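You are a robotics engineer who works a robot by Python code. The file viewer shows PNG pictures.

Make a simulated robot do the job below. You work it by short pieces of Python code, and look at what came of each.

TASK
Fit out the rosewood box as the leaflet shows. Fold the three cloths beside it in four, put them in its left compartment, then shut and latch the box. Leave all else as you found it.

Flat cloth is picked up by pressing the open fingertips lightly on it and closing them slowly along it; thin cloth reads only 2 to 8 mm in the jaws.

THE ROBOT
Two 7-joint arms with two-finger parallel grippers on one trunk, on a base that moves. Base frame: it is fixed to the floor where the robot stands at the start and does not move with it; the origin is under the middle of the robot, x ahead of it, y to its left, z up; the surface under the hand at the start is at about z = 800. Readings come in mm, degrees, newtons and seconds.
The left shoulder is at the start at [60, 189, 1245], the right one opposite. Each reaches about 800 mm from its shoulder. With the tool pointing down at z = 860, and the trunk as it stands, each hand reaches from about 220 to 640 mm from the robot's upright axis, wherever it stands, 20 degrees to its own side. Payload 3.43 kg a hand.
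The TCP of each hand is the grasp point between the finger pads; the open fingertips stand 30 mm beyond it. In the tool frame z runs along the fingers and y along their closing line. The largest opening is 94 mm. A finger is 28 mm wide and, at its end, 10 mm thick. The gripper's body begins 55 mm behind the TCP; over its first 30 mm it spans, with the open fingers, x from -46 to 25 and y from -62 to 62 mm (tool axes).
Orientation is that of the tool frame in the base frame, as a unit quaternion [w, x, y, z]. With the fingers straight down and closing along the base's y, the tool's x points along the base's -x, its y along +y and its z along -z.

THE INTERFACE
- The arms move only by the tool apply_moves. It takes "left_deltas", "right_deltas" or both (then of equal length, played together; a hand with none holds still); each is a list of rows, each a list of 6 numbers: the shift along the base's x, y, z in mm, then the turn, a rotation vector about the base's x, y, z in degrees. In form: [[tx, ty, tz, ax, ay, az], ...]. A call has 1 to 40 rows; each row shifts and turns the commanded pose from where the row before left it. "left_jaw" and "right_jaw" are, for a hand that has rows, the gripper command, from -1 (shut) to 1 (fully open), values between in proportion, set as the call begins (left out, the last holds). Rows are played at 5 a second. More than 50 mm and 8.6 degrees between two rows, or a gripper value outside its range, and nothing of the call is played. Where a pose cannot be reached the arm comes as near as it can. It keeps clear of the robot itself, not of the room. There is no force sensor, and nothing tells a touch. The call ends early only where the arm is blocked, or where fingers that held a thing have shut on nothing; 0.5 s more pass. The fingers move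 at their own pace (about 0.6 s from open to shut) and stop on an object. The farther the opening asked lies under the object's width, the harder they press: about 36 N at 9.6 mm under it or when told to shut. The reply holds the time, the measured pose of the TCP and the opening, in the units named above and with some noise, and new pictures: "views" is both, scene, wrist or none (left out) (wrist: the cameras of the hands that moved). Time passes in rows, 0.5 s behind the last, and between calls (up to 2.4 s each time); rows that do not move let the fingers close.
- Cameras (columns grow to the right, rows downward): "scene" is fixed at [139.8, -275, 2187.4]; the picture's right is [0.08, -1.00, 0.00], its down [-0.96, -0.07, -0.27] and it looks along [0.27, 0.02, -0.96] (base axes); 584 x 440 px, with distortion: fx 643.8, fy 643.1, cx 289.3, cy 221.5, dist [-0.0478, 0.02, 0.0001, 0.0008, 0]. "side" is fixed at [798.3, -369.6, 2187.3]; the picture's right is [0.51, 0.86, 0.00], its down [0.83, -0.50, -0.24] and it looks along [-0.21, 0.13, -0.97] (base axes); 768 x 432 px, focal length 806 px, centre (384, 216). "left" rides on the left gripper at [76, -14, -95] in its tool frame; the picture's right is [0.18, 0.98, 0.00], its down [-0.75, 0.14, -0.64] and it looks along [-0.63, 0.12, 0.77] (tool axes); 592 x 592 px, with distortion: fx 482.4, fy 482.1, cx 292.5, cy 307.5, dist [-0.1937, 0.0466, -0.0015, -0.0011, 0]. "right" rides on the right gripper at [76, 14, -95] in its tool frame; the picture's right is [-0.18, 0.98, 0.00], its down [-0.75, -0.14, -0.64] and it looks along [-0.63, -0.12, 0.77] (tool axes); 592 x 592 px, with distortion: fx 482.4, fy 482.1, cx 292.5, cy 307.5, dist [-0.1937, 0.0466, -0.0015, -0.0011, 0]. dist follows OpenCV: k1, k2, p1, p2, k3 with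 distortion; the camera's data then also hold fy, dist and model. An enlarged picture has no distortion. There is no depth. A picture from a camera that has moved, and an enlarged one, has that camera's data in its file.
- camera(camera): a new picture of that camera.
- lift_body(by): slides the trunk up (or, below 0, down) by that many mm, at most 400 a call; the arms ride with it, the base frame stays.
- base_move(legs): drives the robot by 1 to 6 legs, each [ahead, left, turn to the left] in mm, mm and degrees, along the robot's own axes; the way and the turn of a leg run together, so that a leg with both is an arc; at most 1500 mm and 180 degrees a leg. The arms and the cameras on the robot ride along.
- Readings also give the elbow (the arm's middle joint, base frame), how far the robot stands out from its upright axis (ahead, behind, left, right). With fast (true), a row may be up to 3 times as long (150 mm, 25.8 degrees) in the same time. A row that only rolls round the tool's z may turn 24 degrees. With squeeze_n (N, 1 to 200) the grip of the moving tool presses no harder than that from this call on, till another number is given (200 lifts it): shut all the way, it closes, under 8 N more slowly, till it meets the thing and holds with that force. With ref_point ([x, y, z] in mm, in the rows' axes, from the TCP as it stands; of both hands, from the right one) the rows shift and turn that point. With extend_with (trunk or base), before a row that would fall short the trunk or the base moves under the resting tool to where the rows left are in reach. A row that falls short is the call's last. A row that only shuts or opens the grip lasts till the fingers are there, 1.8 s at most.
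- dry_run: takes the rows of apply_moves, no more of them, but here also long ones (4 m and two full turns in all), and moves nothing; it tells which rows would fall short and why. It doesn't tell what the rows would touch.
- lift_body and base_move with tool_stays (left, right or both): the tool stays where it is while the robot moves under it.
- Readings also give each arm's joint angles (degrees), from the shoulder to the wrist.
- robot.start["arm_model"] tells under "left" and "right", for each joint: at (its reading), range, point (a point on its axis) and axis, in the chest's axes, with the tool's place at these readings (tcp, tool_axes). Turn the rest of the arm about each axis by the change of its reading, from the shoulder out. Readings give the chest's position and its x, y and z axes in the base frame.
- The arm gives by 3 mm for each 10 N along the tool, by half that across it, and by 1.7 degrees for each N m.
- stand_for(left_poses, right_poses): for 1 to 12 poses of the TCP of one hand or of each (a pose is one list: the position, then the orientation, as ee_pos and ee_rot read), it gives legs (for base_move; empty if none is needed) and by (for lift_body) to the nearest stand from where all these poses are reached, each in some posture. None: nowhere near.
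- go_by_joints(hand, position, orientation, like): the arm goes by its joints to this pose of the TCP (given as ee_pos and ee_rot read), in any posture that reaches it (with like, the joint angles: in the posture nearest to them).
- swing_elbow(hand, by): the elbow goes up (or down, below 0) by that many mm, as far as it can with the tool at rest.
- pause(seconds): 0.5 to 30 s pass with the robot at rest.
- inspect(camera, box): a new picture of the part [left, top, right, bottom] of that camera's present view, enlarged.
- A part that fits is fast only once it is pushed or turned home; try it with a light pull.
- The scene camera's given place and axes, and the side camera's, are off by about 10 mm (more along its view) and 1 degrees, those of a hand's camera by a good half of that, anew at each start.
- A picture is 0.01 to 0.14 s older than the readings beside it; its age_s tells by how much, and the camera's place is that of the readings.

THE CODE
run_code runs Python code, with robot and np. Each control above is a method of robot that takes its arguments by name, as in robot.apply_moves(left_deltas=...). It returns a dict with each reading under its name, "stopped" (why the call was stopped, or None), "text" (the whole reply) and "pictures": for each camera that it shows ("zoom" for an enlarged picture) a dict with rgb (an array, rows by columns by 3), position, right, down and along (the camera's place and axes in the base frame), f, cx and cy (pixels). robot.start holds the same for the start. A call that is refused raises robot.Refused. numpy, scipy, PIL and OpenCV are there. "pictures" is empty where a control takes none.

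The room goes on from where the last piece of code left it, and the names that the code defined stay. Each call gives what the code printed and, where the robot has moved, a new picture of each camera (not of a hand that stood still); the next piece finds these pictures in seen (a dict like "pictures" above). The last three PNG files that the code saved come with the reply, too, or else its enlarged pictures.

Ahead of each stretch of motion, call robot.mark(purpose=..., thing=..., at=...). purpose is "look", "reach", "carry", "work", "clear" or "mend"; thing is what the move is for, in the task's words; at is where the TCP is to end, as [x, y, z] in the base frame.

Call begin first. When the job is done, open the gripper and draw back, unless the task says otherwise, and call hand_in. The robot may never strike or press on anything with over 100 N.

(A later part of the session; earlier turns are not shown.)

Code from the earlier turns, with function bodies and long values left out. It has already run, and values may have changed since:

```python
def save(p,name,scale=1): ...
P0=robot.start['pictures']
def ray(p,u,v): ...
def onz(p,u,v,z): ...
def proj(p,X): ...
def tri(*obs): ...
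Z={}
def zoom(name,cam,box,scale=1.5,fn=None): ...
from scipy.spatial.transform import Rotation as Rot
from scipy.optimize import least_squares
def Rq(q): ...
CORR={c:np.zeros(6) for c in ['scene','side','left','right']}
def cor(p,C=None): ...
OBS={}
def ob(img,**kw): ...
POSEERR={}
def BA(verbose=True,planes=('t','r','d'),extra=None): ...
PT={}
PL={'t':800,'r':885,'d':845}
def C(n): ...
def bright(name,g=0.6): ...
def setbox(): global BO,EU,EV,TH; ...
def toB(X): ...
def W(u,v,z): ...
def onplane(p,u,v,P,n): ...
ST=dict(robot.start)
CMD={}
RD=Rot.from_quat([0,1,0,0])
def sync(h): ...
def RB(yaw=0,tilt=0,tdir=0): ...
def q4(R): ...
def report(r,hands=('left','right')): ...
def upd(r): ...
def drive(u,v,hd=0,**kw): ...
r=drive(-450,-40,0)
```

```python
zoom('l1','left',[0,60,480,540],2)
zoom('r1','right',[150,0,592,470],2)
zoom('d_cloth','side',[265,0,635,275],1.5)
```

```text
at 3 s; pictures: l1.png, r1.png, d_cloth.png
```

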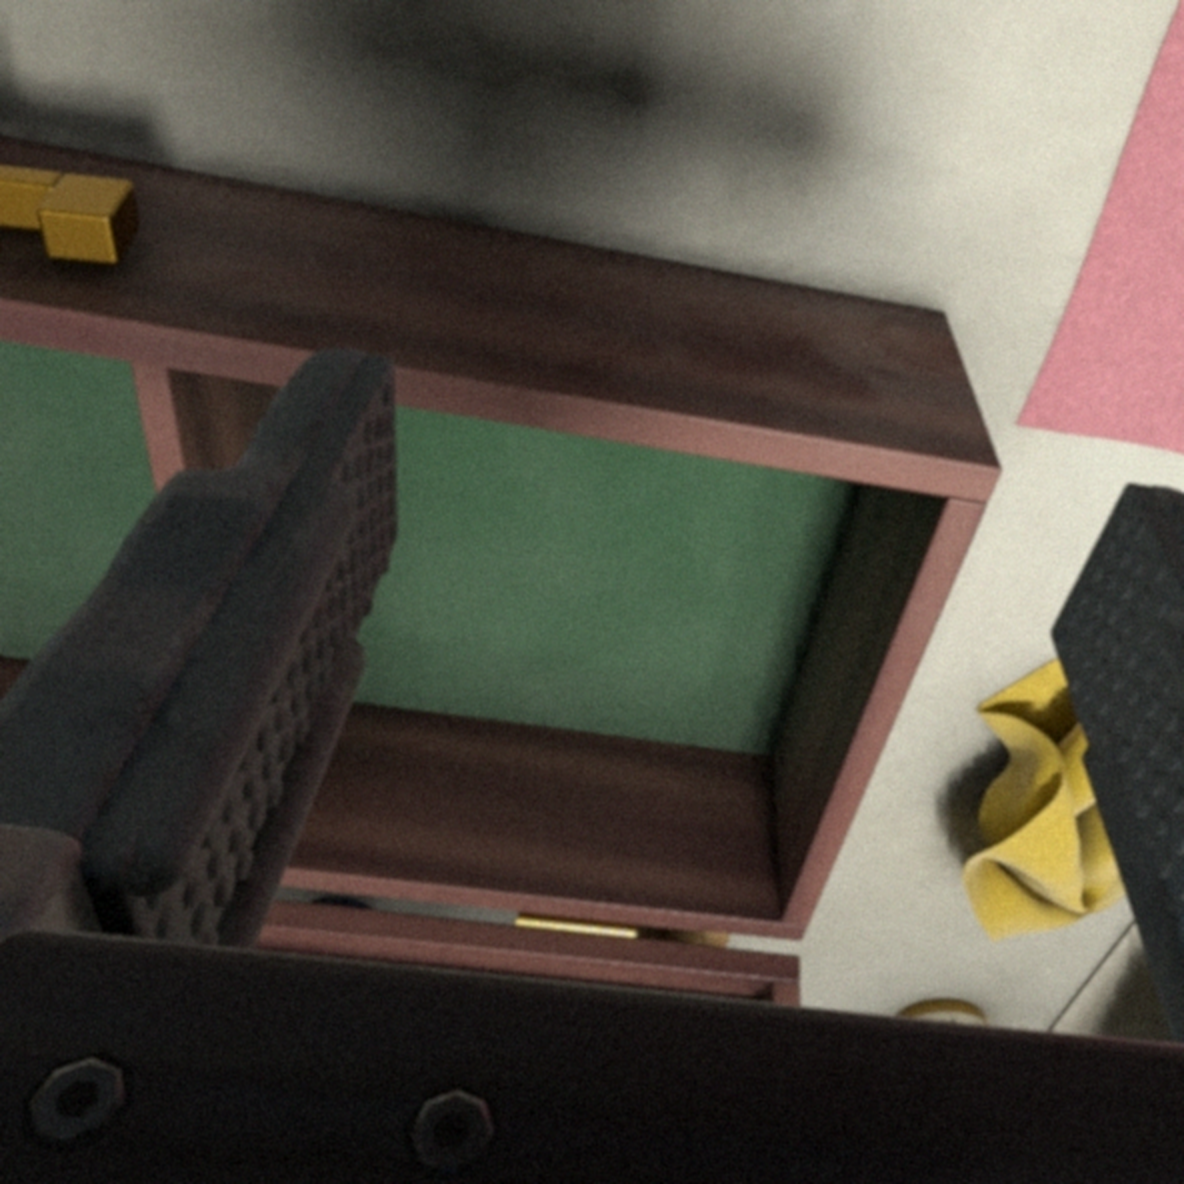

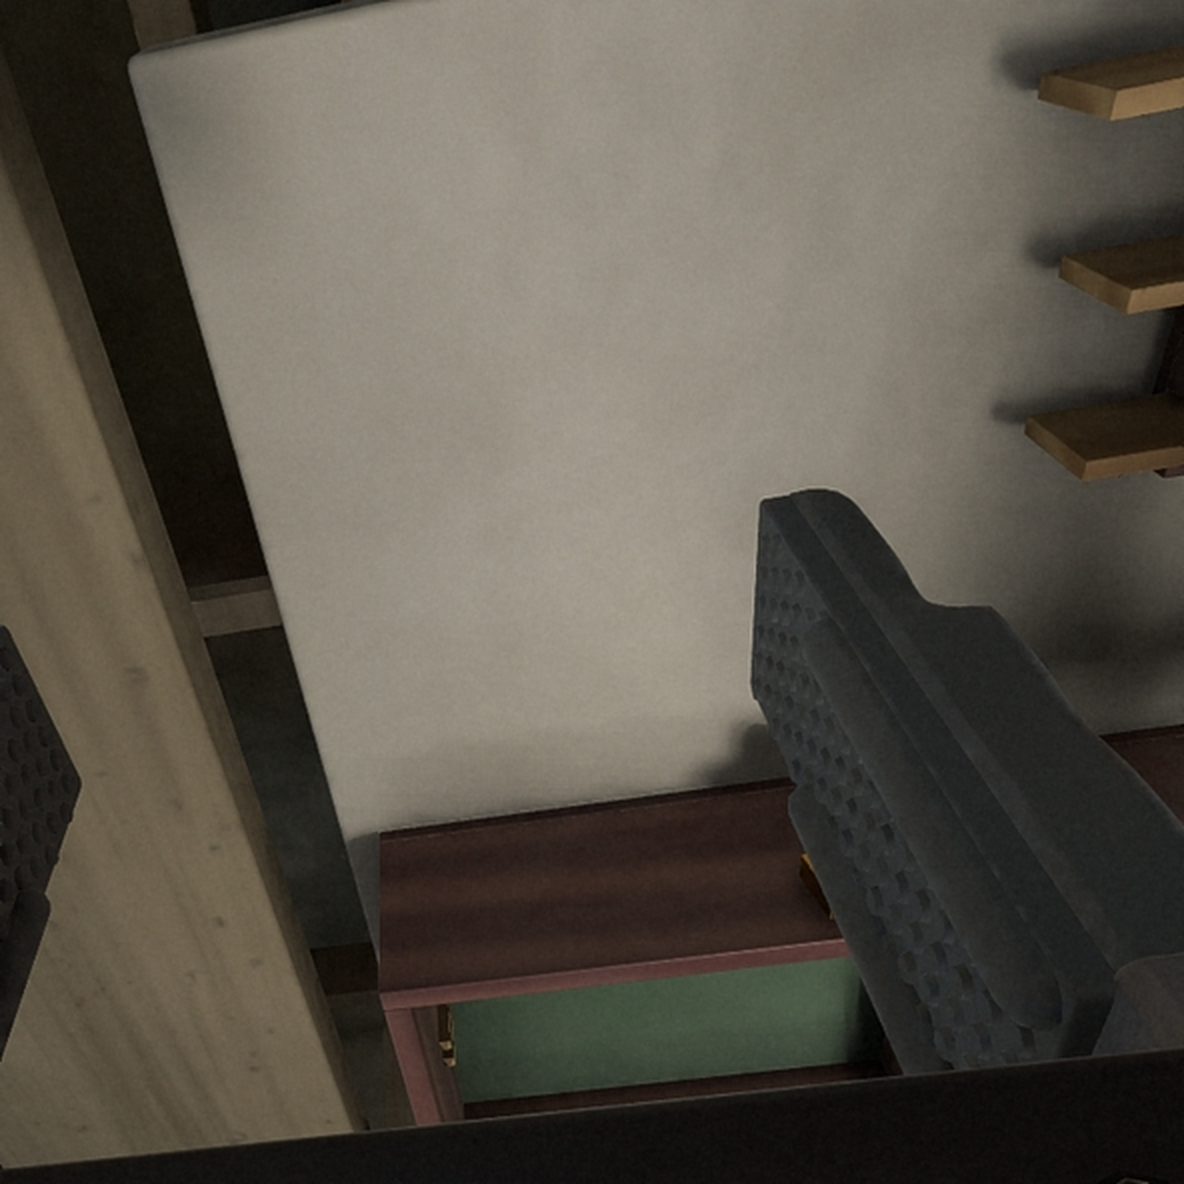

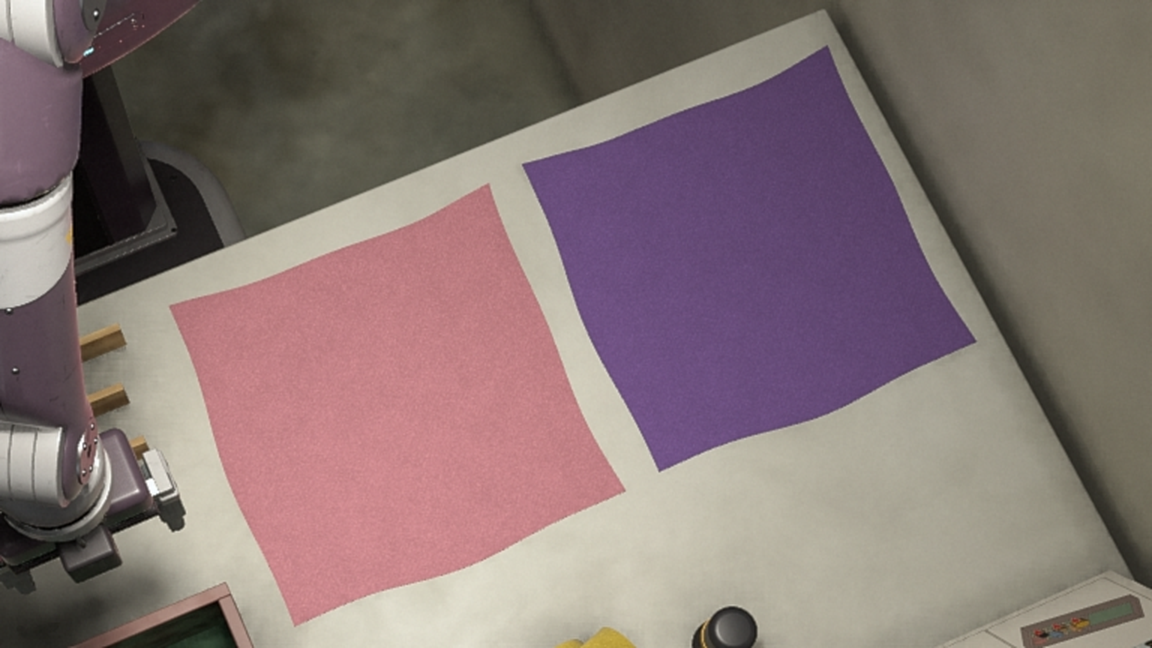

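```python
ob('l1',rFL=(1001,467),tFL=(945,312),riFL=(948,498),riBL=(783,918),rBL=(803,938),h1=(635,934),h2=(517,921),tpfr=(1016,424))
ob('r1',tFR=(381,832),rFR=(380,994),riFR=(410,1007),d0Rn=(1116,90),d0Rf=(1111,119),d1Rn=(1130,290),d1Rf=(1127,313),d2Rn=(1087,460),d2Rf=(1084,479))
ob('d_cloth',tpnr=(169,306),tpfr=(295,626),tpfl=(626,491),tpnl=(489,183),tvnr=(522,164),tvfr=(659,472),tvfl=(976,342),tvnl=(828,45))
ob('s_base',tpnl=(300,235),tvnr=(226,227))
Z['S1']=dict(seen['scene'],cam='scene'); ob('S1',tvnl=(34,296.5))
BA(planes=('t','r','d','f')); setbox(); print(TH,BO)
for n in PT:
    if n[0] in 'trdg': print(n,toB(PT[n]))
zt=PL['t']
print('blue foot',toB(onz(C('l1'),340,897,zt)),toB(onz(C('l1'),312,904,zt)),toB(onz(C('l1'),370,909,zt)),'tan',toB(onz(C('l1'),690,940,zt)),'wax foot',toB(onz(C('l1'),942,1000,zt)))
```

```text
D rms 0.47 []
L0 rms 0.22 []
S rms 0.55 []
S1 rms 0.41 []
d_box rms 0.65 []
d_cloth rms 0.46 []
d_div rms 0.54 []
d_guide rms 0.32 []
l1 rms 0.56 []
r1 rms 0.67 []
r_div rms 0.43 []
s_base rms 0.24 []
s_box rms 0.5 []
s_div rms 0.72 []
s_guide rms 0.39 []
s_lid rms 0.53 []
{'scene': [-3.7, -2.58, -6.76, 0.21, 0.22, 0.26], 'side': [-3.57, -2.44, -6.75, 0.43, 0.21, 0.36], 'left': [-1.8, -3.91, 0.0, -0.53, -0.13, -0.1], 'right': [2.16, 2.53, 1.17, -0.38, 0.39, -0.35]} {'t': np.float64(806.8983812827239), 'r': np.float64(890.2637985519351), 'd': np.float64(847.0163573321875), 'f': np.float64(812.3964278326841)}
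-7.8795070601589146 [ 481.6 -338.5    0. ]
rFL [  0.    0.  890.3]
tFL [ -0.7   0.  807. ]
rFR [   0.  -416.7  890.4]
rBL [198.3   0.5 890.2]
rBR [ 198.3 -416.2  890.3]
riFL [ 10.2  -9.5 890.4]
riBL [188.1  -9.  890.2]
riBR [ 188.7 -406.8  890.3]
riFR [   9.8 -407.8  890.2]
tFR [  -0.4 -416.5  806.8]
tpfr [ 30.8  34.3 806.7]
d0Ln [-228.     0.5  846.8]
d0Lf [-222.6    0.7  847.1]
d0Rn [-227.8 -207.2  846.9]
d0Rf [-222.6 -207.2  847.2]
d1Ln [-182.9  -14.5  847. ]
d1Lf [-177.9  -14.6  847.1]
d1Rn [-182.7 -192.3  846.8]
d1Rf [-177.7 -192.1  847.2]
d2Ln [-138.   -14.5  847. ]
d2Lf [-133.2  -14.6  847.1]
d2Rn [-137.9 -192.1  846.9]
d2Rf [-132.9 -191.9  847.1]
tpnr [-241.8   41.4  806.9]
tpfl [ 34.  304.  806.9]
tvfr [ 30.3 334.2 806.8]
tvfl [ 33.4 602.8 806.8]
tc1 [-267.7 -432.4  807. ]
gRf [ 105.6 -404.9  847. ]
gRn [  93.2 -404.9  847.1]
tpnl [-237.5  311.4  806.9]
tvnr [-240.9  341.7  807.1]
tvnl [-238.3  610.8  807. ]
blue foot [ 331.9 -187.2  806.9] [ 340.2 -200.5  806.9] [ 339.2 -173.5  806.9] tan [336.4 -18.8 806.9] wax foot [367.1 122.  806.9]
at 3 s; pictures: none, as the robot has not moved
```

```python
from scipy.spatial.transform import Slerp
def seg_times(h,wps,v,w):
    p,R=CMD[h]; P=[p];Rs=[R];T=[]
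    for wp in wps:
        p2=np.array(wp[0],float); R2=wp[1] if len(wp)>1 and wp[1] is not None else Rs[-1]
        vv=wp[2] if len(wp)>2 else v
        T.append(max(np.linalg.norm(p2-P[-1])/vv,np.degrees((R2*Rs[-1].inv()).magnitude())/w,.05)); P.append(p2);Rs.append(R2)
    return np.array(P),Rs,np.array(T)
def sample(P,Rs,T,n,sm):
    t=np.concatenate([[0],np.cumsum(T)]); t=t/t[-1]*(n-sm); sl=Slerp(t,Rot.concatenate(Rs)); out=[]
    for k in range(1,n+1):
        tt=np.clip(np.linspace(k-sm,k,21),0,t[-1])
        out.append((np.array([np.interp(tt,t,P[:,i]).mean() for i in range(3)]),sl(tt).mean()))
    return out
def plan(left=None,right=None,v=42,w=7.8,sm=1.6):
    H={h:seg_times(h,wp,v,w) for h,wp in (('left',left),('right',right)) if wp}
    if len(H)==2 and len(H['left'][2])==len(H['right'][2]):
        T=np.maximum(H['left'][2],H['right'][2]); H={h:(a,b,T) for h,(a,b,_) in H.items()}
    n=int(np.ceil(max(T.sum() for _,_,T in H.values())+sm))
    return {h:sample(P,Rs,T,n,sm) for h,(P,Rs,T) in H.items()}
def rows_of(h,tr):
    p,R=CMD[h]; rows=[]
    for p2,R2 in tr:
        rows.append([*map(float,p2-p),*map(float,np.degrees((R2*R.inv()).as_rotvec()))]); p,R=p2,R2
    return rows
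def jaw(mm): return float(np.clip(mm/47.-1,-1,1))
def play(TR,lo=None,ro=None,quiet=False,**kw):
    n=len(next(iter(TR.values())))
    for k in range(0,n,40):
        a={h+'_deltas':rows_of(h,tr[k:k+40]) for h,tr in TR.items()}
        if lo is not None: a['left_jaw']=jaw(lo)
        if ro is not None: a['right_jaw']=jaw(ro)
        r=robot.apply_moves(**a,**kw); upd(r)
        for h,tr in TR.items(): CMD[h]=tr[k:k+40][-1]
        bad=r.get('stopped') or any(np.linalg.norm(np.array(r[h+'_ee_pos'])-CMD[h][0])>12 for h in TR)
        if bad:
            report(r,list(TR)); print(r['text'])
            for h in TR: sync(h)
            raise RuntimeError('move ended short')
    if not quiet: report(r,list(TR))
    return r
def go(left=None,right=None,lo=None,ro=None,v=42,w=7.8,sm=1.6,**kw):
    return play(plan(left,right,v,w,sm),lo,ro,**kw)
def dry(left=None,right=None,**kw):
    TR=plan(left,right,**kw); r=robot.dry_run(**{h+'_deltas':rows_of(h,tr)[:40] for h,tr in TR.items()}); print(r['text']); return r
def grip(lo=None,ro=None,n=1,**kw):
    return play({h:[CMD[h]]*n for h,o in (('left',lo),('right',ro)) if o is not None},lo,ro,**kw)
Lw=[(W(-130,150,1020),RB(0)),(W(-150,230,1030),RB(0))]
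Rw=[(W(-222,-160,985),RB(75)),(W(-225.3,-103.3,905),RB(90))]
dry(Lw,Rw)
```

```text
right hand would fall short: row 9, 10, 11, 12, 13, 14 (row 9: the arm would meet the robot's body; short by 6.0 mm and 2.0 degrees; another posture of the arm reaches the last pose; with extend_with the robot looks for a place from which the rows are in reach)
at 3 s; pictures: scene, side
```

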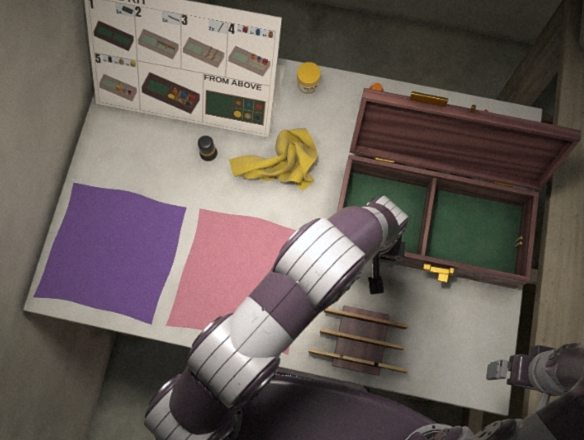

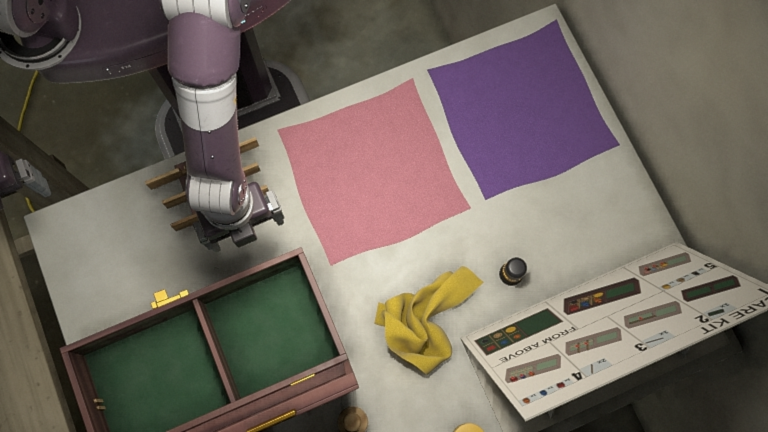

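```python
S1=C('S1'); D1=cor(dict(seen['side'],cam='side'))
for z in (1100,1200,1300,1400): print(z,toB(onz(S1,330,381,z)),toB(onz(D1,120,76,z)))
for Rw in ([(W(-200,-200,930),RB(60)),(W(-225.3,-103.3,905),RB(90))],
           [(W(-200,-200,930),RB(60)),(W(-205,-103.3,905),RB(90)),(W(-225.3,-103.3,859),RB(90))],
           [(W(-180,-200,930),RB(60)),(W(-180,-103.3,905),RB(90)),(W(-180,-103.3,859),RB(90))]):
    dry(Lw,Rw)
print(robot.stand_for(right_poses=[W(-225.3,-103.3,z).tolist()+q4(RB(90)) for z in (859,940)]+[W(99,-302,z).tolist()+q4(RB(90)) for z in (859,950)])['text'])
```

```text
1100 [-291.9  -40.  1100. ] [-293.4 -146.4 1100. ]
1200 [-297.   -34.5 1200. ] [-237.7 -132.2 1200. ]
1300 [-302.1  -29.1 1300. ] [-182.1 -117.9 1300. ]
1400 [-307.1  -23.6 1400. ] [-126.4 -103.7 1400. ]
every row is in reach
every row is in reach
every row is in reach
legs: [[0.0, -75.0, 0.0], [0.0, 0.0, 15.0]]
by: 0.0
at 3 s; pictures: scene, side
```

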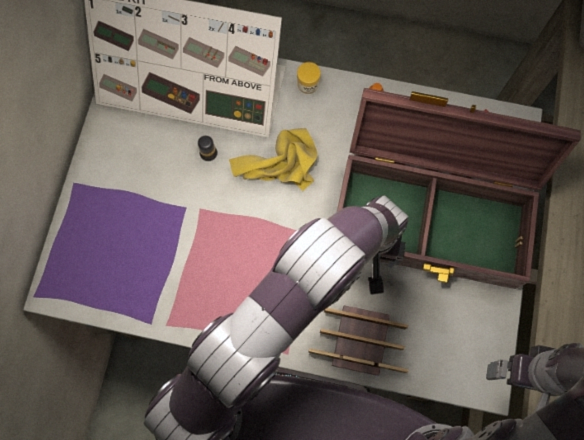

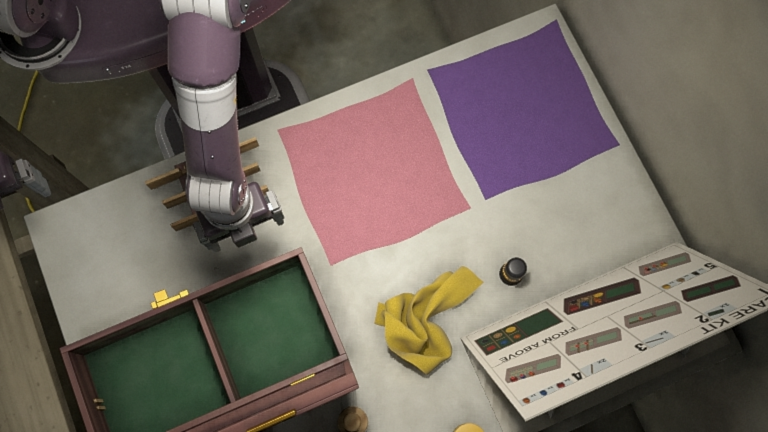

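```python
robot.mark(purpose='reach',thing='long divider',at=W(-225.3,-103.3,858).tolist())
r=go(Lw,[(W(-205,-200,930),RB(60)),(W(-225.3,-103.3,900),RB(90))],ro=30)
zoom('r2','right',[0,0,592,592],2)
zoom('s2','scene',[295,290,425,388],1.5)
zoom('d2','side',[120,110,290,250],1.5)
```

```text
left B [-151.3  232.4 1030.8] err [-0.9  2.6  0.8] [-0.4 -0.1  0.1] open 94.1 q [ 18.8  13.5  26.9 128.6   1.3  10.9 -20.2] elbowB [-232.7  204.6 1496.2]
right B [-226.3 -100.6  900.3] err [-0.7  2.8  0.3] [-0.3 -0.2  0. ] open 30.1 q [-38.1  30.2  49.  116.1   1.3 -15.4 -53. ] elbowB [-198.8  -77.4 1376. ]
t 6.6 baseB [-449.7  -39.1] 0.5 chest z 1242.6
at 7 s; pictures: scene, right, left, side, r2.png, s2.png, d2.png
```

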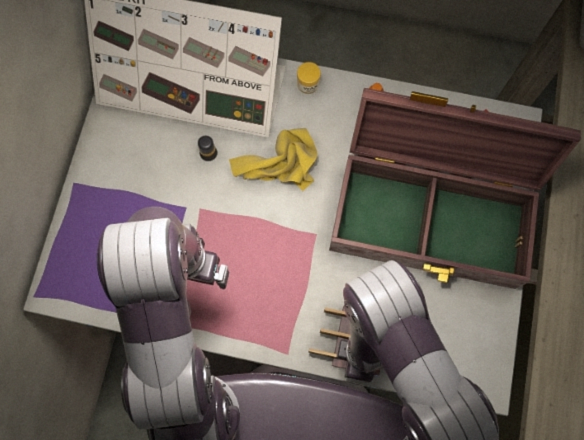

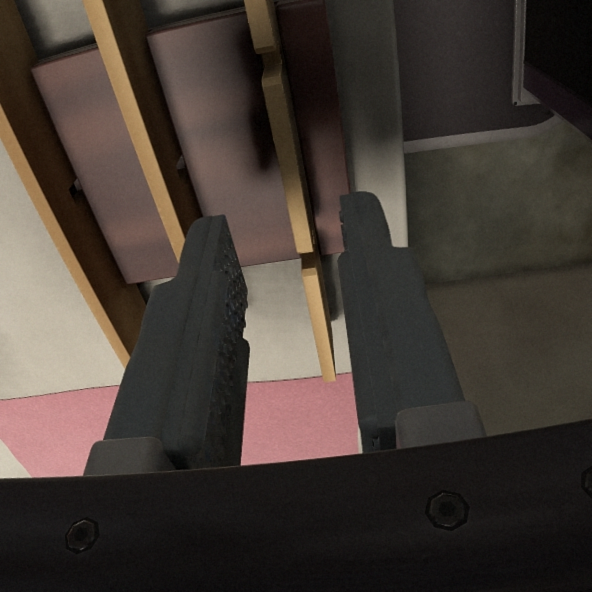

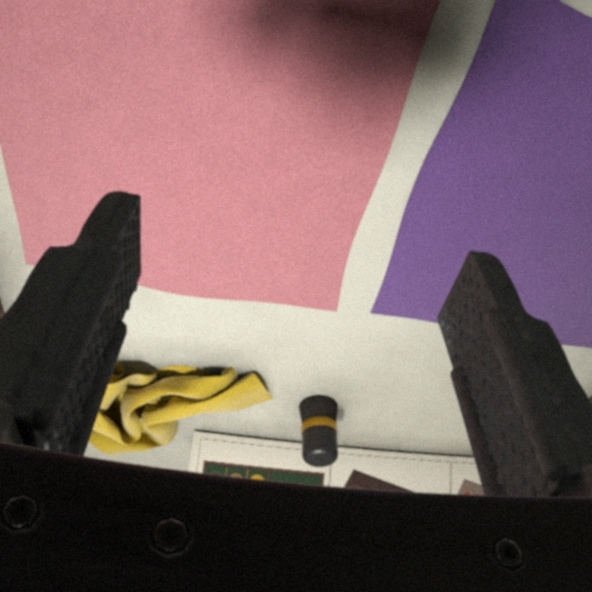

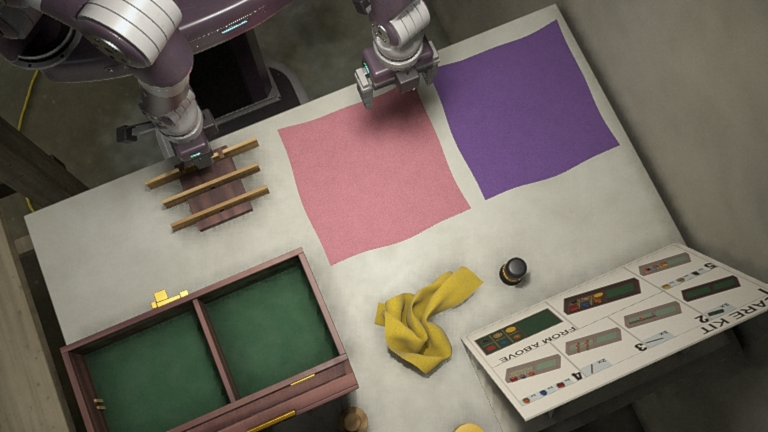

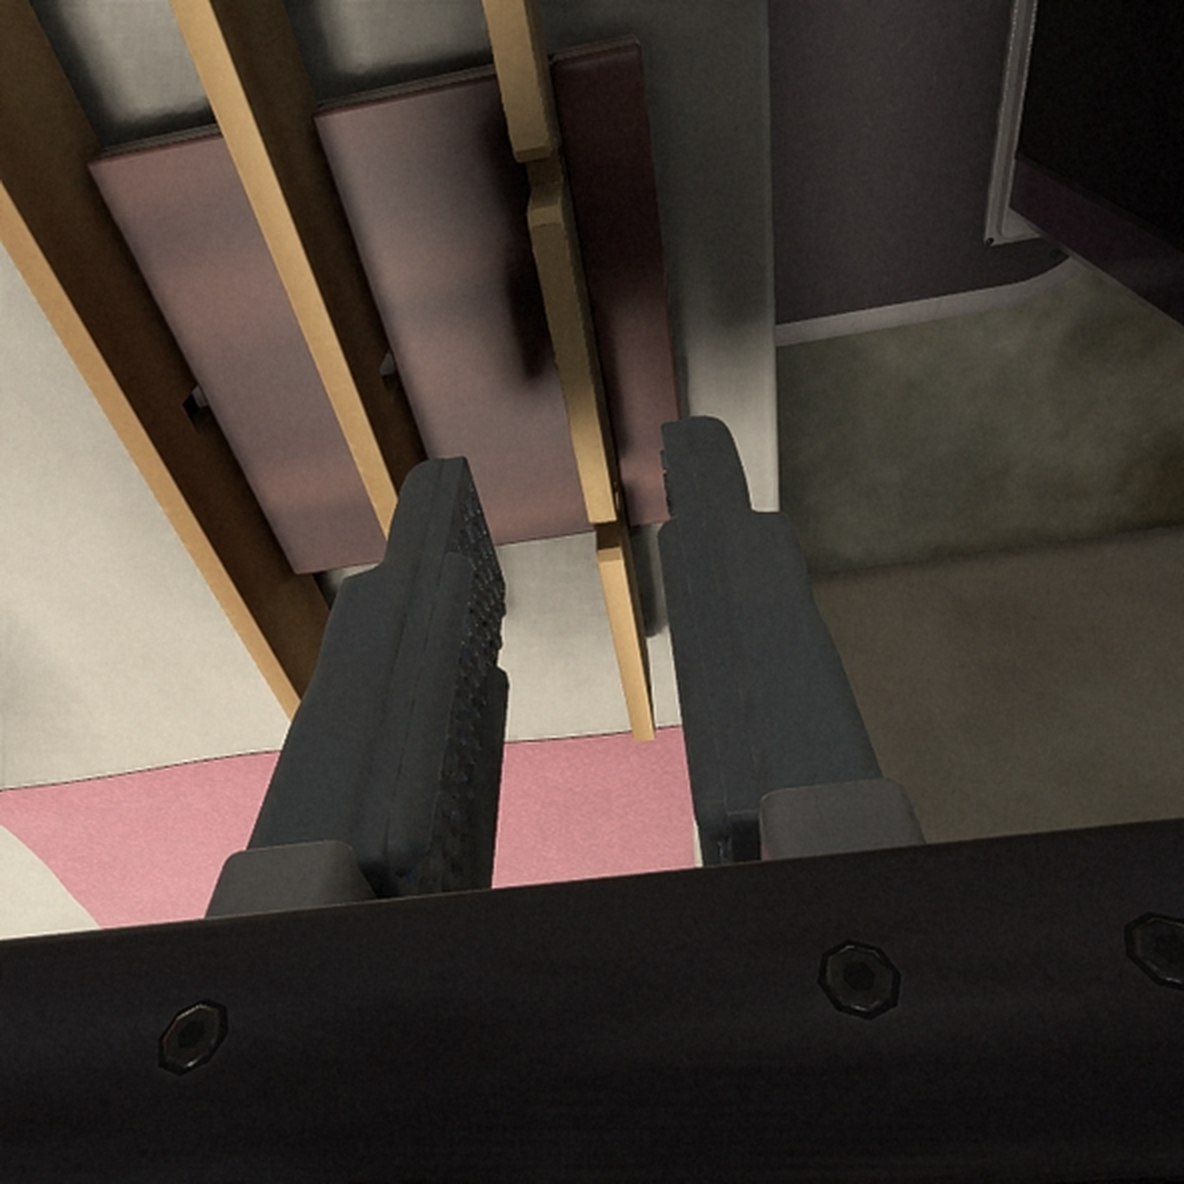

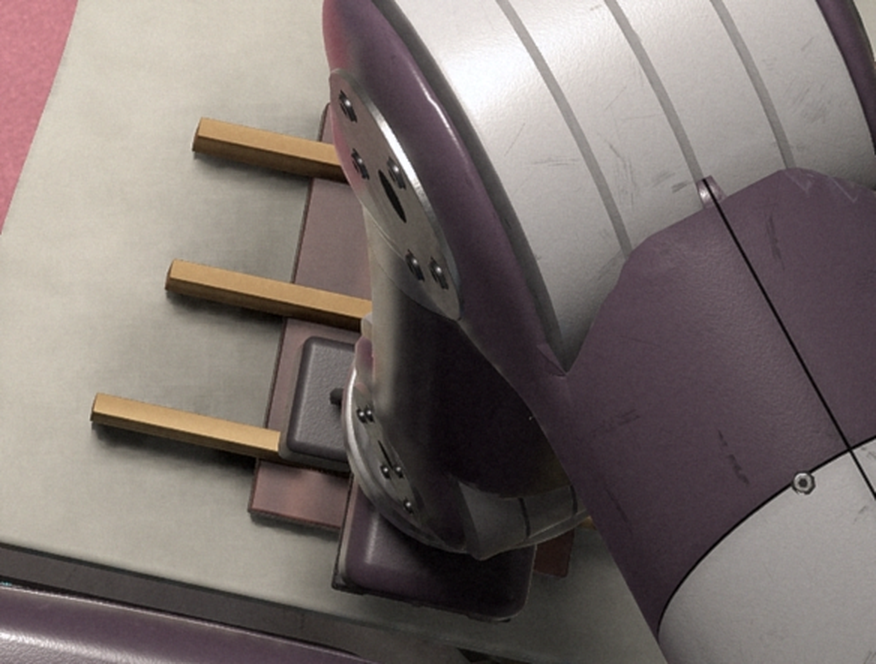

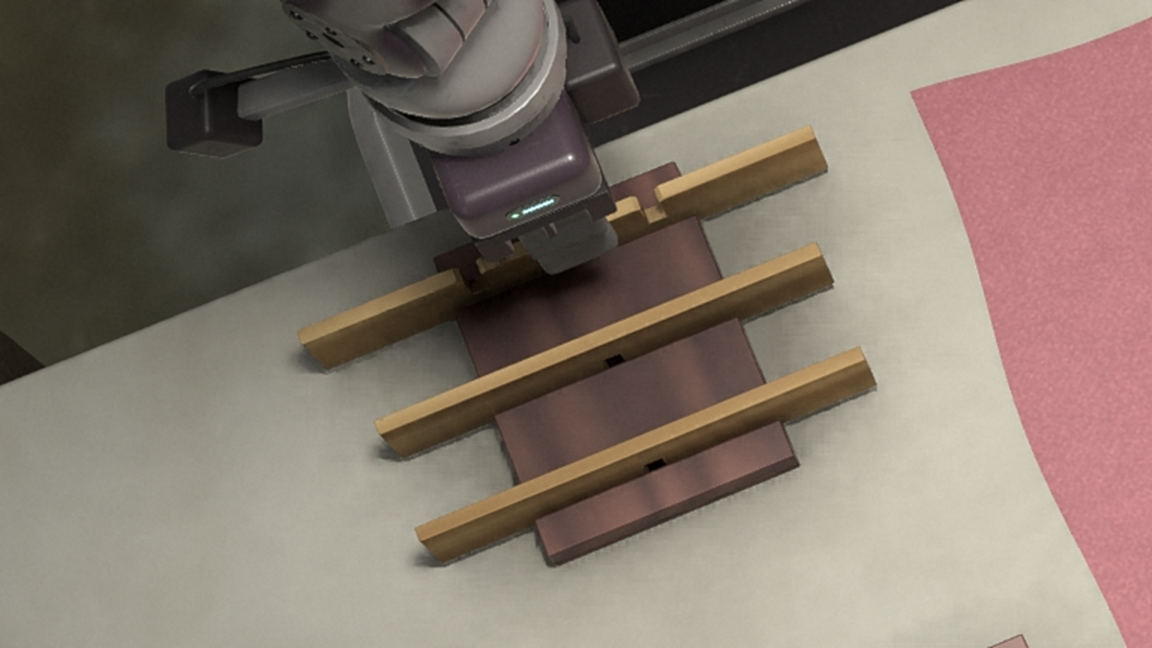

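```python
MOUNT={}
for h in ('left','right'):
    p=P0[h];R=Rq(robot.start[h+'_ee_rot']).inv()
    MOUNT[h]=dict(position=R.apply(p['position']-np.array(robot.start[h+'_ee_pos'])),right=R.apply(p['right']),down=R.apply(p['down']),along=R.apply(p['along']))
    print(h,{k:np.round(v,3).tolist() for k,v in MOUNT[h].items()})
def T(name,Cc=None):  # the picture in the tool frame
    p=dict(Z[name]); p.update(MOUNT[p['cam']]); return cor(p,Cc)
ob('r2',d0Ln=(654,739),d0Lf=(634,741),dnRRf=(514,150),dnRRn=(547,146),dnRLf=(529,224),dnRLn=(562,220),dnLRf=(590,522),dnLRn=(615,520),dnLLf=(599,562),dnLLn=(623,559))
ob('r_notch',dnRRn=(82,287),dnRLn=(188,281),dnLRn=(761,257),dnLLn=(872,250),dnRRf=(97,343),dnRLf=(203,337),dnLRf=(768,313),dnLLf=(876,308))
ob('s2',d0Lf=(98,394),d0Ln=(96,409),d1Lf=(173,260),d1Ln=(171,275),d2Lf=(201,118),d2Ln=(199,134))
Z['L2']=dict(seen['left'],cam='left'); ob('L2',tpfr=(25,263),tpfl=(338,311),tvfr=(371,313))
BA(planes=('t','r','d','f')); setbox(); print(TH,BO)
for n in PT:
    if n[0] in 'dg': print(n,toB(PT[n]))
for img,uv,y in (('r2',(467,458),-15),('r2',(663,424),15),('r_div',(390,546),-47),('r1',(761,500),47),('r_div',(481,729),-47),('r1',(752,690),47)):
    print(img,onplane(T(img),*uv,[0,0,30],np.array([0,0,1.])),onplane(T(img),*uv,[0,y,0],np.array([0,1.,0])))
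print('near tip',tri((T('r2'),467,458),(dict(T('r_div'),position=T('r_div')['position']+[0,32,0]),390,546)),tri((T('r2'),663,424),(dict(T('r1'),position=T('r1')['position']-[0,32,0]),761,500)))
```

```text
left {'position': [76.034, -14.057, -94.374], 'right': [0.183, 0.983, 0.001], 'down': [-0.753, 0.14, -0.643], 'along': [-0.632, 0.117, 0.766]}
right {'position': [75.769, 13.969, -94.565], 'right': [-0.186, 0.983, 0.0], 'down': [-0.753, -0.142, -0.642], 'along': [-0.631, -0.12, 0.766]}
D rms 0.5 []
L0 rms 0.2 []
L2 rms 0.39 []
S rms 0.56 []
S1 rms 0.46 []
d_box rms 0.65 []
d_cloth rms 0.51 []
d_div rms 0.55 []
d_guide rms 0.33 []
l1 rms 0.53 []
r1 rms 0.67 []
r2 rms 0.63 []
r_div rms 0.56 []
r_notch rms 0.74 []
s2 rms 0.75 []
s_base rms 0.3 []
s_box rms 0.49 []
s_div rms 0.73 []
s_guide rms 0.4 []
s_lid rms 0.51 []
{'scene': [-1.99, -4.35, -7.18, 0.1, 0.25, 0.22], 'side': [-5.15, -2.22, -7.28, 0.42, 0.17, 0.31], 'left': [-4.07, -4.61, 0.19, -0.62, -0.05, -0.06], 'right': [-0.9, 2.83, 1.06, -0.44, 0.46, -0.43]} {'t': np.float64(807.5694541235716), 'r': np.float64(890.7479931772243), 'd': np.float64(847.5417812363908), 'f': np.float64(812.5802183298281)}
-7.829343051198151 [ 481.  -341.1    0. ]
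d0Ln [-228.     0.2  847.4]
d0Lf [-222.7    0.4  847.4]
d0Rn [-227.8 -207.2  847.5]
d0Rf [-222.6 -207.2  847.7]
d1Ln [-183.   -14.6  847.5]
d1Lf [-178.1  -14.6  847.6]
d1Rn [-182.7 -192.3  847.3]
d1Rf [-177.8 -192.2  847.7]
d2Ln [-138.1  -14.6  847.5]
d2Lf [-133.2  -14.6  847.6]
d2Rn [-137.9 -192.2  847.4]
d2Rf [-132.9 -191.9  847.6]
gRf [ 105.5 -405.   847.3]
gRn [  93.2 -405.   847.4]
dnRRf [-222.2 -145.4  847.5]
dnRRn [-227.9 -145.2  847.5]
dnRLf [-222.3 -134.1  847.3]
dnRLn [-228.1 -133.9  847.5]
dnLRf [-222.5  -73.1  847.8]
dnLRn [-228.2  -73.   848. ]
dnLLf [-222.5  -61.7  847.6]
dnLLn [-228.3  -61.5  847.3]
r2 [  6.6 -19.4  30. ] [ 15.8 -15.   12.8]
r2 [ 7.1 14.9 30. ] [ 4.4 15.  35.1]
r_div [  6.9 -54.3  30. ] [ 14.1 -47.   16.3]
r1 [ 7.3 48.7 30. ] [10.5 47.  24. ]
r_div [-22.6 -54.   30. ] [-12.5 -47.   16.8]
r1 [-22.7  48.9  30. ] [-17.6  47.   23.4]
near tip (array([ 12.3, -16.7,  19.5]), [0.1, 0.1]) (array([10.8, 14.8, 23.2]), [0.1, 0.1])
at 7 s; pictures: none, as the robot has not moved
```

```python
zoom('l_tipA','left',[40,170,220,350],1.5)
zoom('l_tipB','left',[400,220,580,400],1.5)
zoom('r_tip','right',[170,160,430,380],1.8)
```

```text
at 7 s; pictures: l_tipA.png, l_tipB.png, r_tip.png
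```

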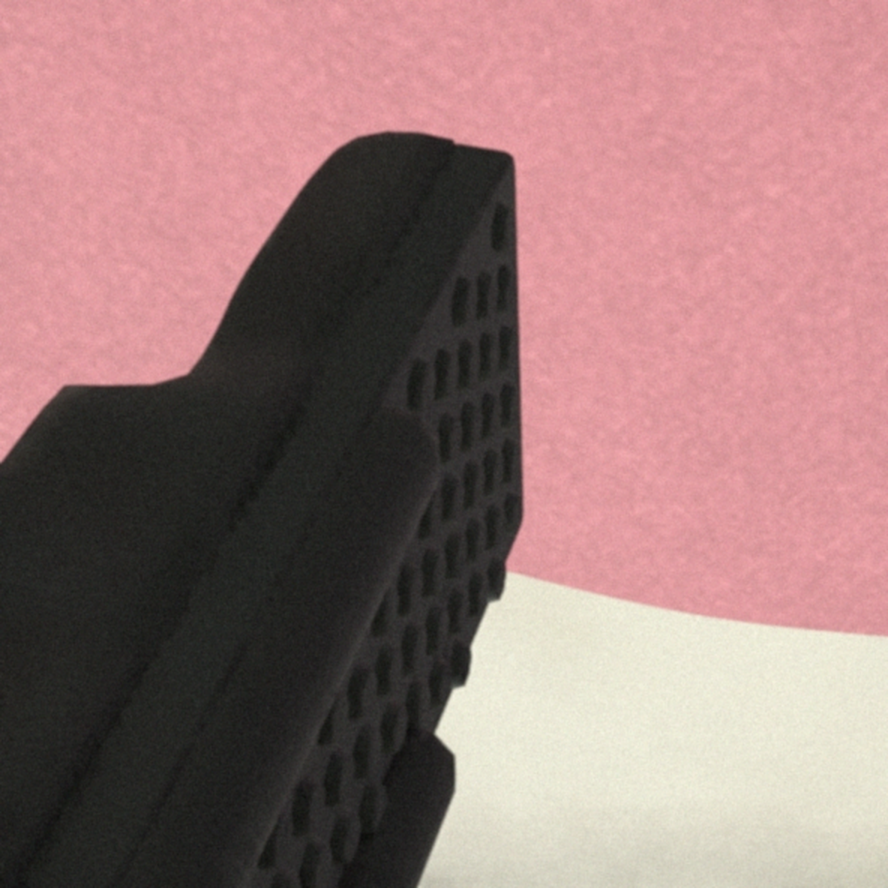

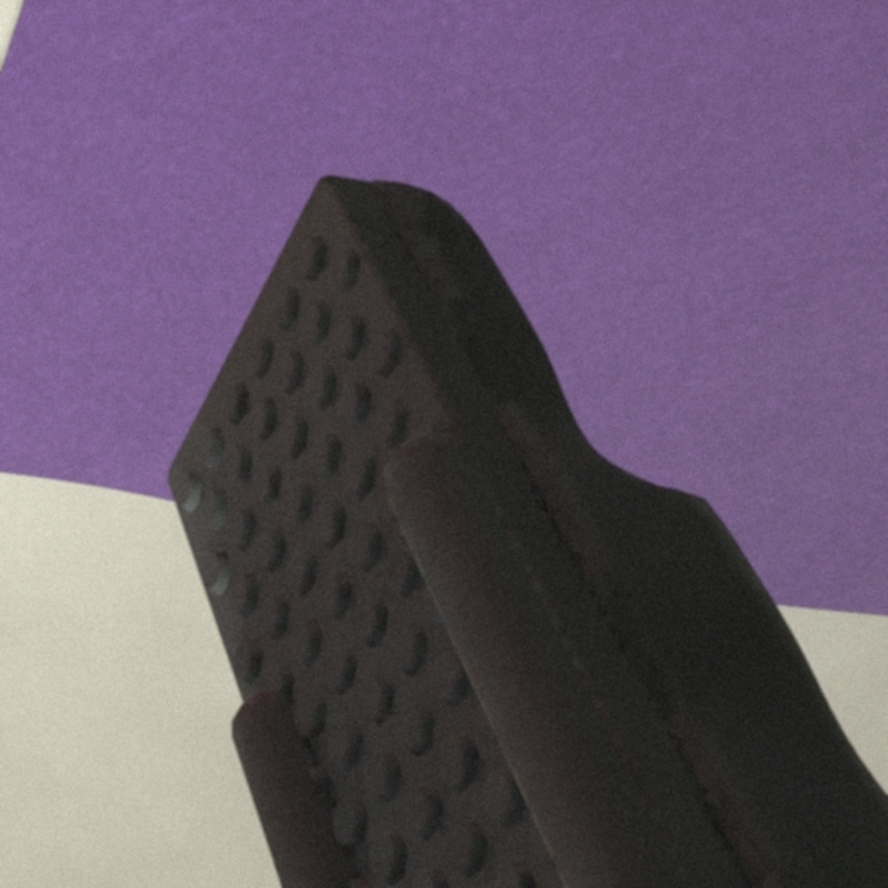

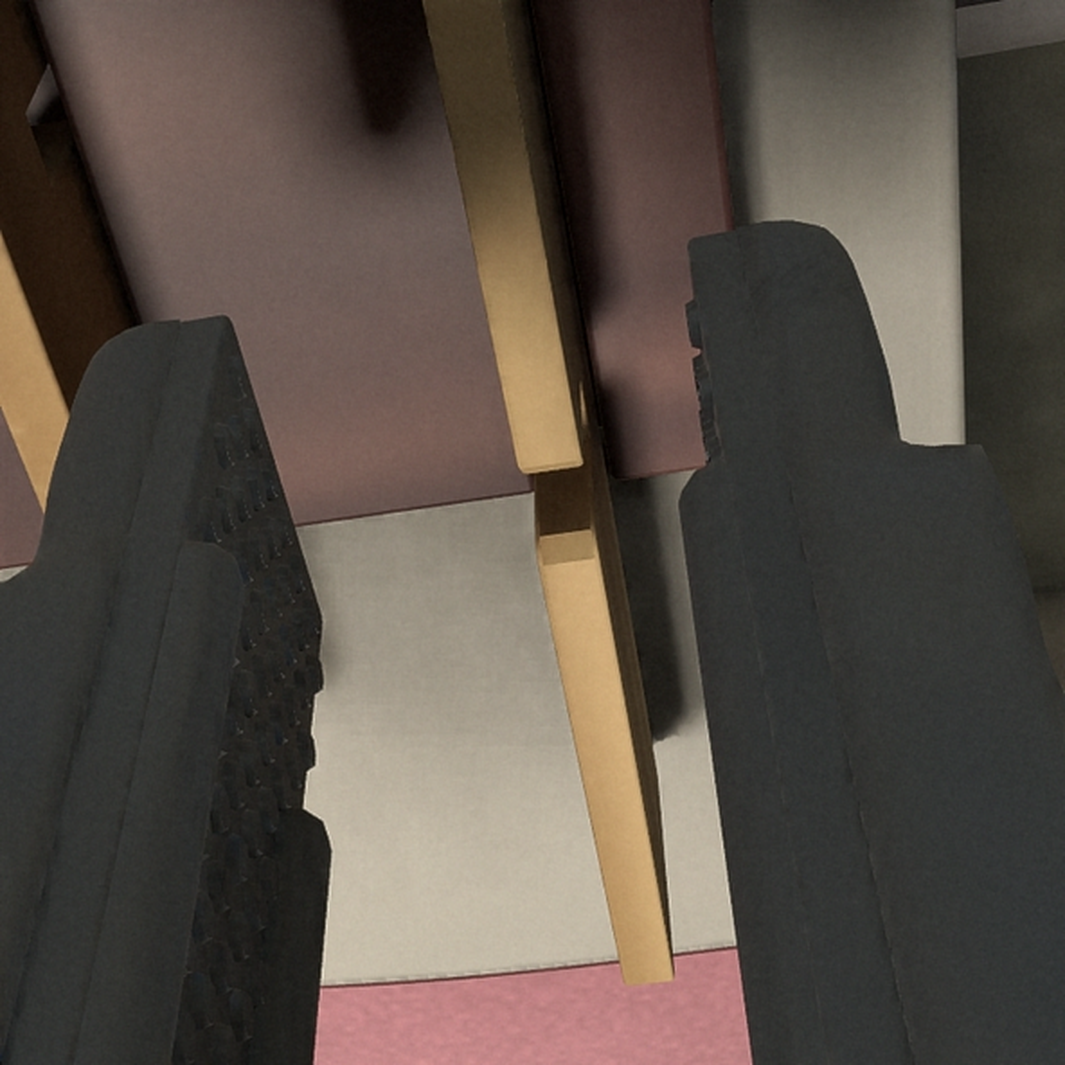

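```python
TIPS=[('l_tipA',1,-47.05,(513,154)),('l_tipA',-1,-47.05,(523,520)),('l_tipB',1,47.05,(324,175)),('l_tipB',-1,47.05,(168,474)),
('r_tip',1,-15.05,(230,315)),('r_tip',-1,-15.05,(323,622)),('r_tip',1,15.05,(688,239)),
('r_div',1,-47.05,(390,546)),('r_div',-1,-47.05,(481,729)),('r1',1,47.05,(761,500)),('r1',-1,47.05,(752,690))]
TP=np.array([13.,.5,29.])
def BA(verbose=True,planes=('t','r','d','f')):
    global TP
    names=list(OBS); cams=list(CORR); X0=[]
    for n in names:
        o=[(cor(Z[i]),*uv) for i,uv in OBS[n].items()]
        X0.append(PT[n] if n in PT else (tri(*o)[0] if len(o)>1 else onz(*o[0],PL.get(n[0],850))))
    imgs=sorted({i for n in names for i in OBS[n]}); keys=[];kidx={}
    for i in imgs:
        if Z[i]['cam'] in('left','right'):
            k=[j for j,(c,p) in enumerate(keys) if c==Z[i]['cam'] and np.linalg.norm(p-Z[i]['position'])<2]
            if not k: keys.append((Z[i]['cam'],np.array(Z[i]['position']))); k=[len(keys)-1]
            kidx[i]=k[0]
    per={i:[(j,OBS[n][i]) for j,n in enumerate(names) if i in OBS[n]] for i in imgs}
    nk=len(keys); npl=len(planes); a=27+npl
    x0=np.concatenate([np.concatenate([CORR[c] for c in cams]),TP,[PL.get(k,850) for k in planes],np.zeros(6*nk),np.ravel(X0)])
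    def un(x): return {c:x[6*i:6*i+6] for i,c in enumerate(cams)},x[24:27],x[27:a],x[a:a+6*nk].reshape(-1,6),x[a+6*nk:].reshape(-1,3)
    def res(x,show=False):
        Cc,tp,pl,E,X=un(x); r=[]
        for c in cams: r+=list(Cc[c]/(np.array([8,8,13,.8,.8,.8]) if c in('scene','side') else np.array([4.5,4.5,6,.5,.5,.5])))
        r+=list((E/np.array([1.5,1.5,1.5,.18,.18,.18])).ravel())
        r+=list((tp-[13,.5,29.5])/[2,1.5,.7])
        te=[]
        for i,sx,y,uv in TIPS: te.append(proj(T(i,Cc),[sx*tp[0],y+np.sign(y)*tp[1],tp[2]])[0]-uv)
        r+=list(np.ravel(te)/3)
        if show: print('tips',tp,np.round(te,1).tolist())
        for i in imgs:
            C2=dict(Cc)
            if i in kidx: C2[Z[i]['cam']]=Cc[Z[i]['cam']]+E[kidx[i]]
            js=[j for j,_ in per[i]]; e=proj(cor(Z[i],C2),X[js])-np.array([uv for _,uv in per[i]])
            r+=list((e/(1.5 if Z[i]['f']>900 else 1.0)).ravel())
            if show and (np.abs(e).max()>2.5): print(i,'rms',np.sqrt((e**2).mean()).round(2),[(names[j],ee.round(1).tolist()) for j,ee in zip(js,e) if np.abs(ee).max()>2.5])
        for j,n in enumerate(names):
            if n[0] in planes: r.append((X[j,2]-pl[planes.index(n[0])])/(.6 if n[0]=='t' else .4))
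        return np.array(r)
    s=least_squares(res,x0,loss='soft_l1',f_scale=2.5)
    Cc,TP,pl,E,X=un(s.x)
    CORR.update(Cc); PT.update(dict(zip(names,X))); PL.update(dict(zip(planes,map(float,pl))))
    for i in kidx: POSEERR[i]=E[kidx[i]]
    if verbose:
        res(s.x,True); print({c:np.round(v,2).tolist() for c,v in Cc.items()},{k:round(v,1) for k,v in PL.items()}); print('pose errs',np.round(E,2).tolist())
BA(); setbox(); print(TH,BO)
for n in ['d0Ln','d0Lf','d0Rn','d0Rf','gRf','gRn','rBR','riBR','riFR']: print(n,toB(PT[n]))
print(toB(ST['right_ee_pos']))
```

```text
tips [13.6  0.7 29.3] [[0.4, -0.2], [-0.7, 1.2], [0.3, -1.8], [0.1, 1.3], [-0.7, -0.2], [-0.3, -0.6], [-1.2, 1.8], [2.0, -1.4], [-0.2, -1.7], [1.9, 1.3], [0.7, -2.4]]
{'scene': [-2.37, -2.78, -3.39, 0.06, 0.23, 0.24], 'side': [-5.63, -2.14, -2.97, 0.4, 0.21, 0.3], 'left': [-3.28, -7.74, 2.86, -0.45, 0.05, -0.12], 'right': [0.11, -4.14, 6.11, -0.48, 0.46, -0.38]} {'t': 800.1, 'r': 883.5, 'd': 839.9, 'f': 804.7}
pose errs [[-0.38, -0.72, -0.05, 0.07, -0.04, 0.01], [0.4, -0.15, 1.18, -0.0, 0.09, 0.08], [-0.82, -1.39, 0.71, -0.04, -0.07, -0.02], [-0.9, 0.75, -0.37, -0.09, -0.05, 0.02], [0.06, 2.41, 1.03, -0.09, 0.07, -0.11], [-0.26, 0.76, -1.17, -0.06, -0.02, -0.05]]
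-7.852616878446511 [ 480.3 -340.3    0. ]
d0Ln [-228.6    0.2  839.8]
d0Lf [-223.2    0.3  839.9]
d0Rn [-228.3 -207.8  839.8]
d0Rf [-223.1 -207.8  840.1]
gRf [ 105.8 -405.9  839.6]
gRn [  93.4 -406.   839.8]
rBR [ 198.6 -417.   883.5]
riBR [ 188.9 -407.6  883.5]
riFR [   9.8 -408.7  883.4]
[-225.3  -98.5  900.3]
at 7 s; pictures: none, as the robot has not moved
```

```python
pts={n:toB(onz(C('r2'),*OBS[n]['r2'],840)) for n in OBS if 'r2' in OBS[n]}
for n in pts: print(n,pts[n])
cen=np.mean([pts[n] for n in pts if n.startswith('dn')],0); print('centre',cen)
def meas(h,n=3):
    return np.array(ST[h+'_ee_pos'],float),Rq(ST[h+'_ee_rot'])
sync('right');sync('left')
robot.mark(purpose='reach',thing='long divider',at=W(cen[0],cen[1],850).tolist())
r=go(right=[(W(cen[0],cen[1],880),RB(90)),(W(cen[0],cen[1],850),RB(90))],v=22)
r=grip(ro=0,n=3)
zoom('r3','right',[100,0,500,440],2)
zoom('d3','side',[120,110,290,250],1.5)
```

```text
d0Ln [-228.7   -3.8  840. ]
d0Lf [-223.3   -3.9  840. ]
dnRRf [-223.4 -148.7  840. ]
dnRRn [-228.7 -148.4  840. ]
dnRLf [-223.4 -137.5  840. ]
dnRLn [-229.  -137.2  840. ]
dnLRf [-223.4  -76.5  840. ]
dnLRn [-228.8  -76.   840. ]
dnLLf [-223.6  -65.5  840. ]
dnLLn [-229.1  -65.4  840. ]
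centre [-226.2 -106.9  840. ]
right B [-226.2 -106.5  850.6] err [0.1 0.4 0.6] [ 0.2 -0.  -0.1] open 30.1 q [-35.8  40.2  52.5 107.4  -0.5 -20.2 -53.5] elbowB [-178.   -72.8 1322. ]
t 8.0 baseB [-448.7  -36.9] 0.5 chest z 1242.6
right B [-225.7 -107.4  850.3] err [ 0.4 -0.5  0.3] [ 0.1  0.1 -0.1] open 5.1 q [-35.6  40.3  52.5 107.4  -0.5 -20.2 -53.7] elbowB [-177.8  -73.6 1322.1]
t 9.8 baseB [-448.7  -36.9] 0.5 chest z 1242.6
at 10 s; pictures: scene, right, side, r3.png, d3.png
```

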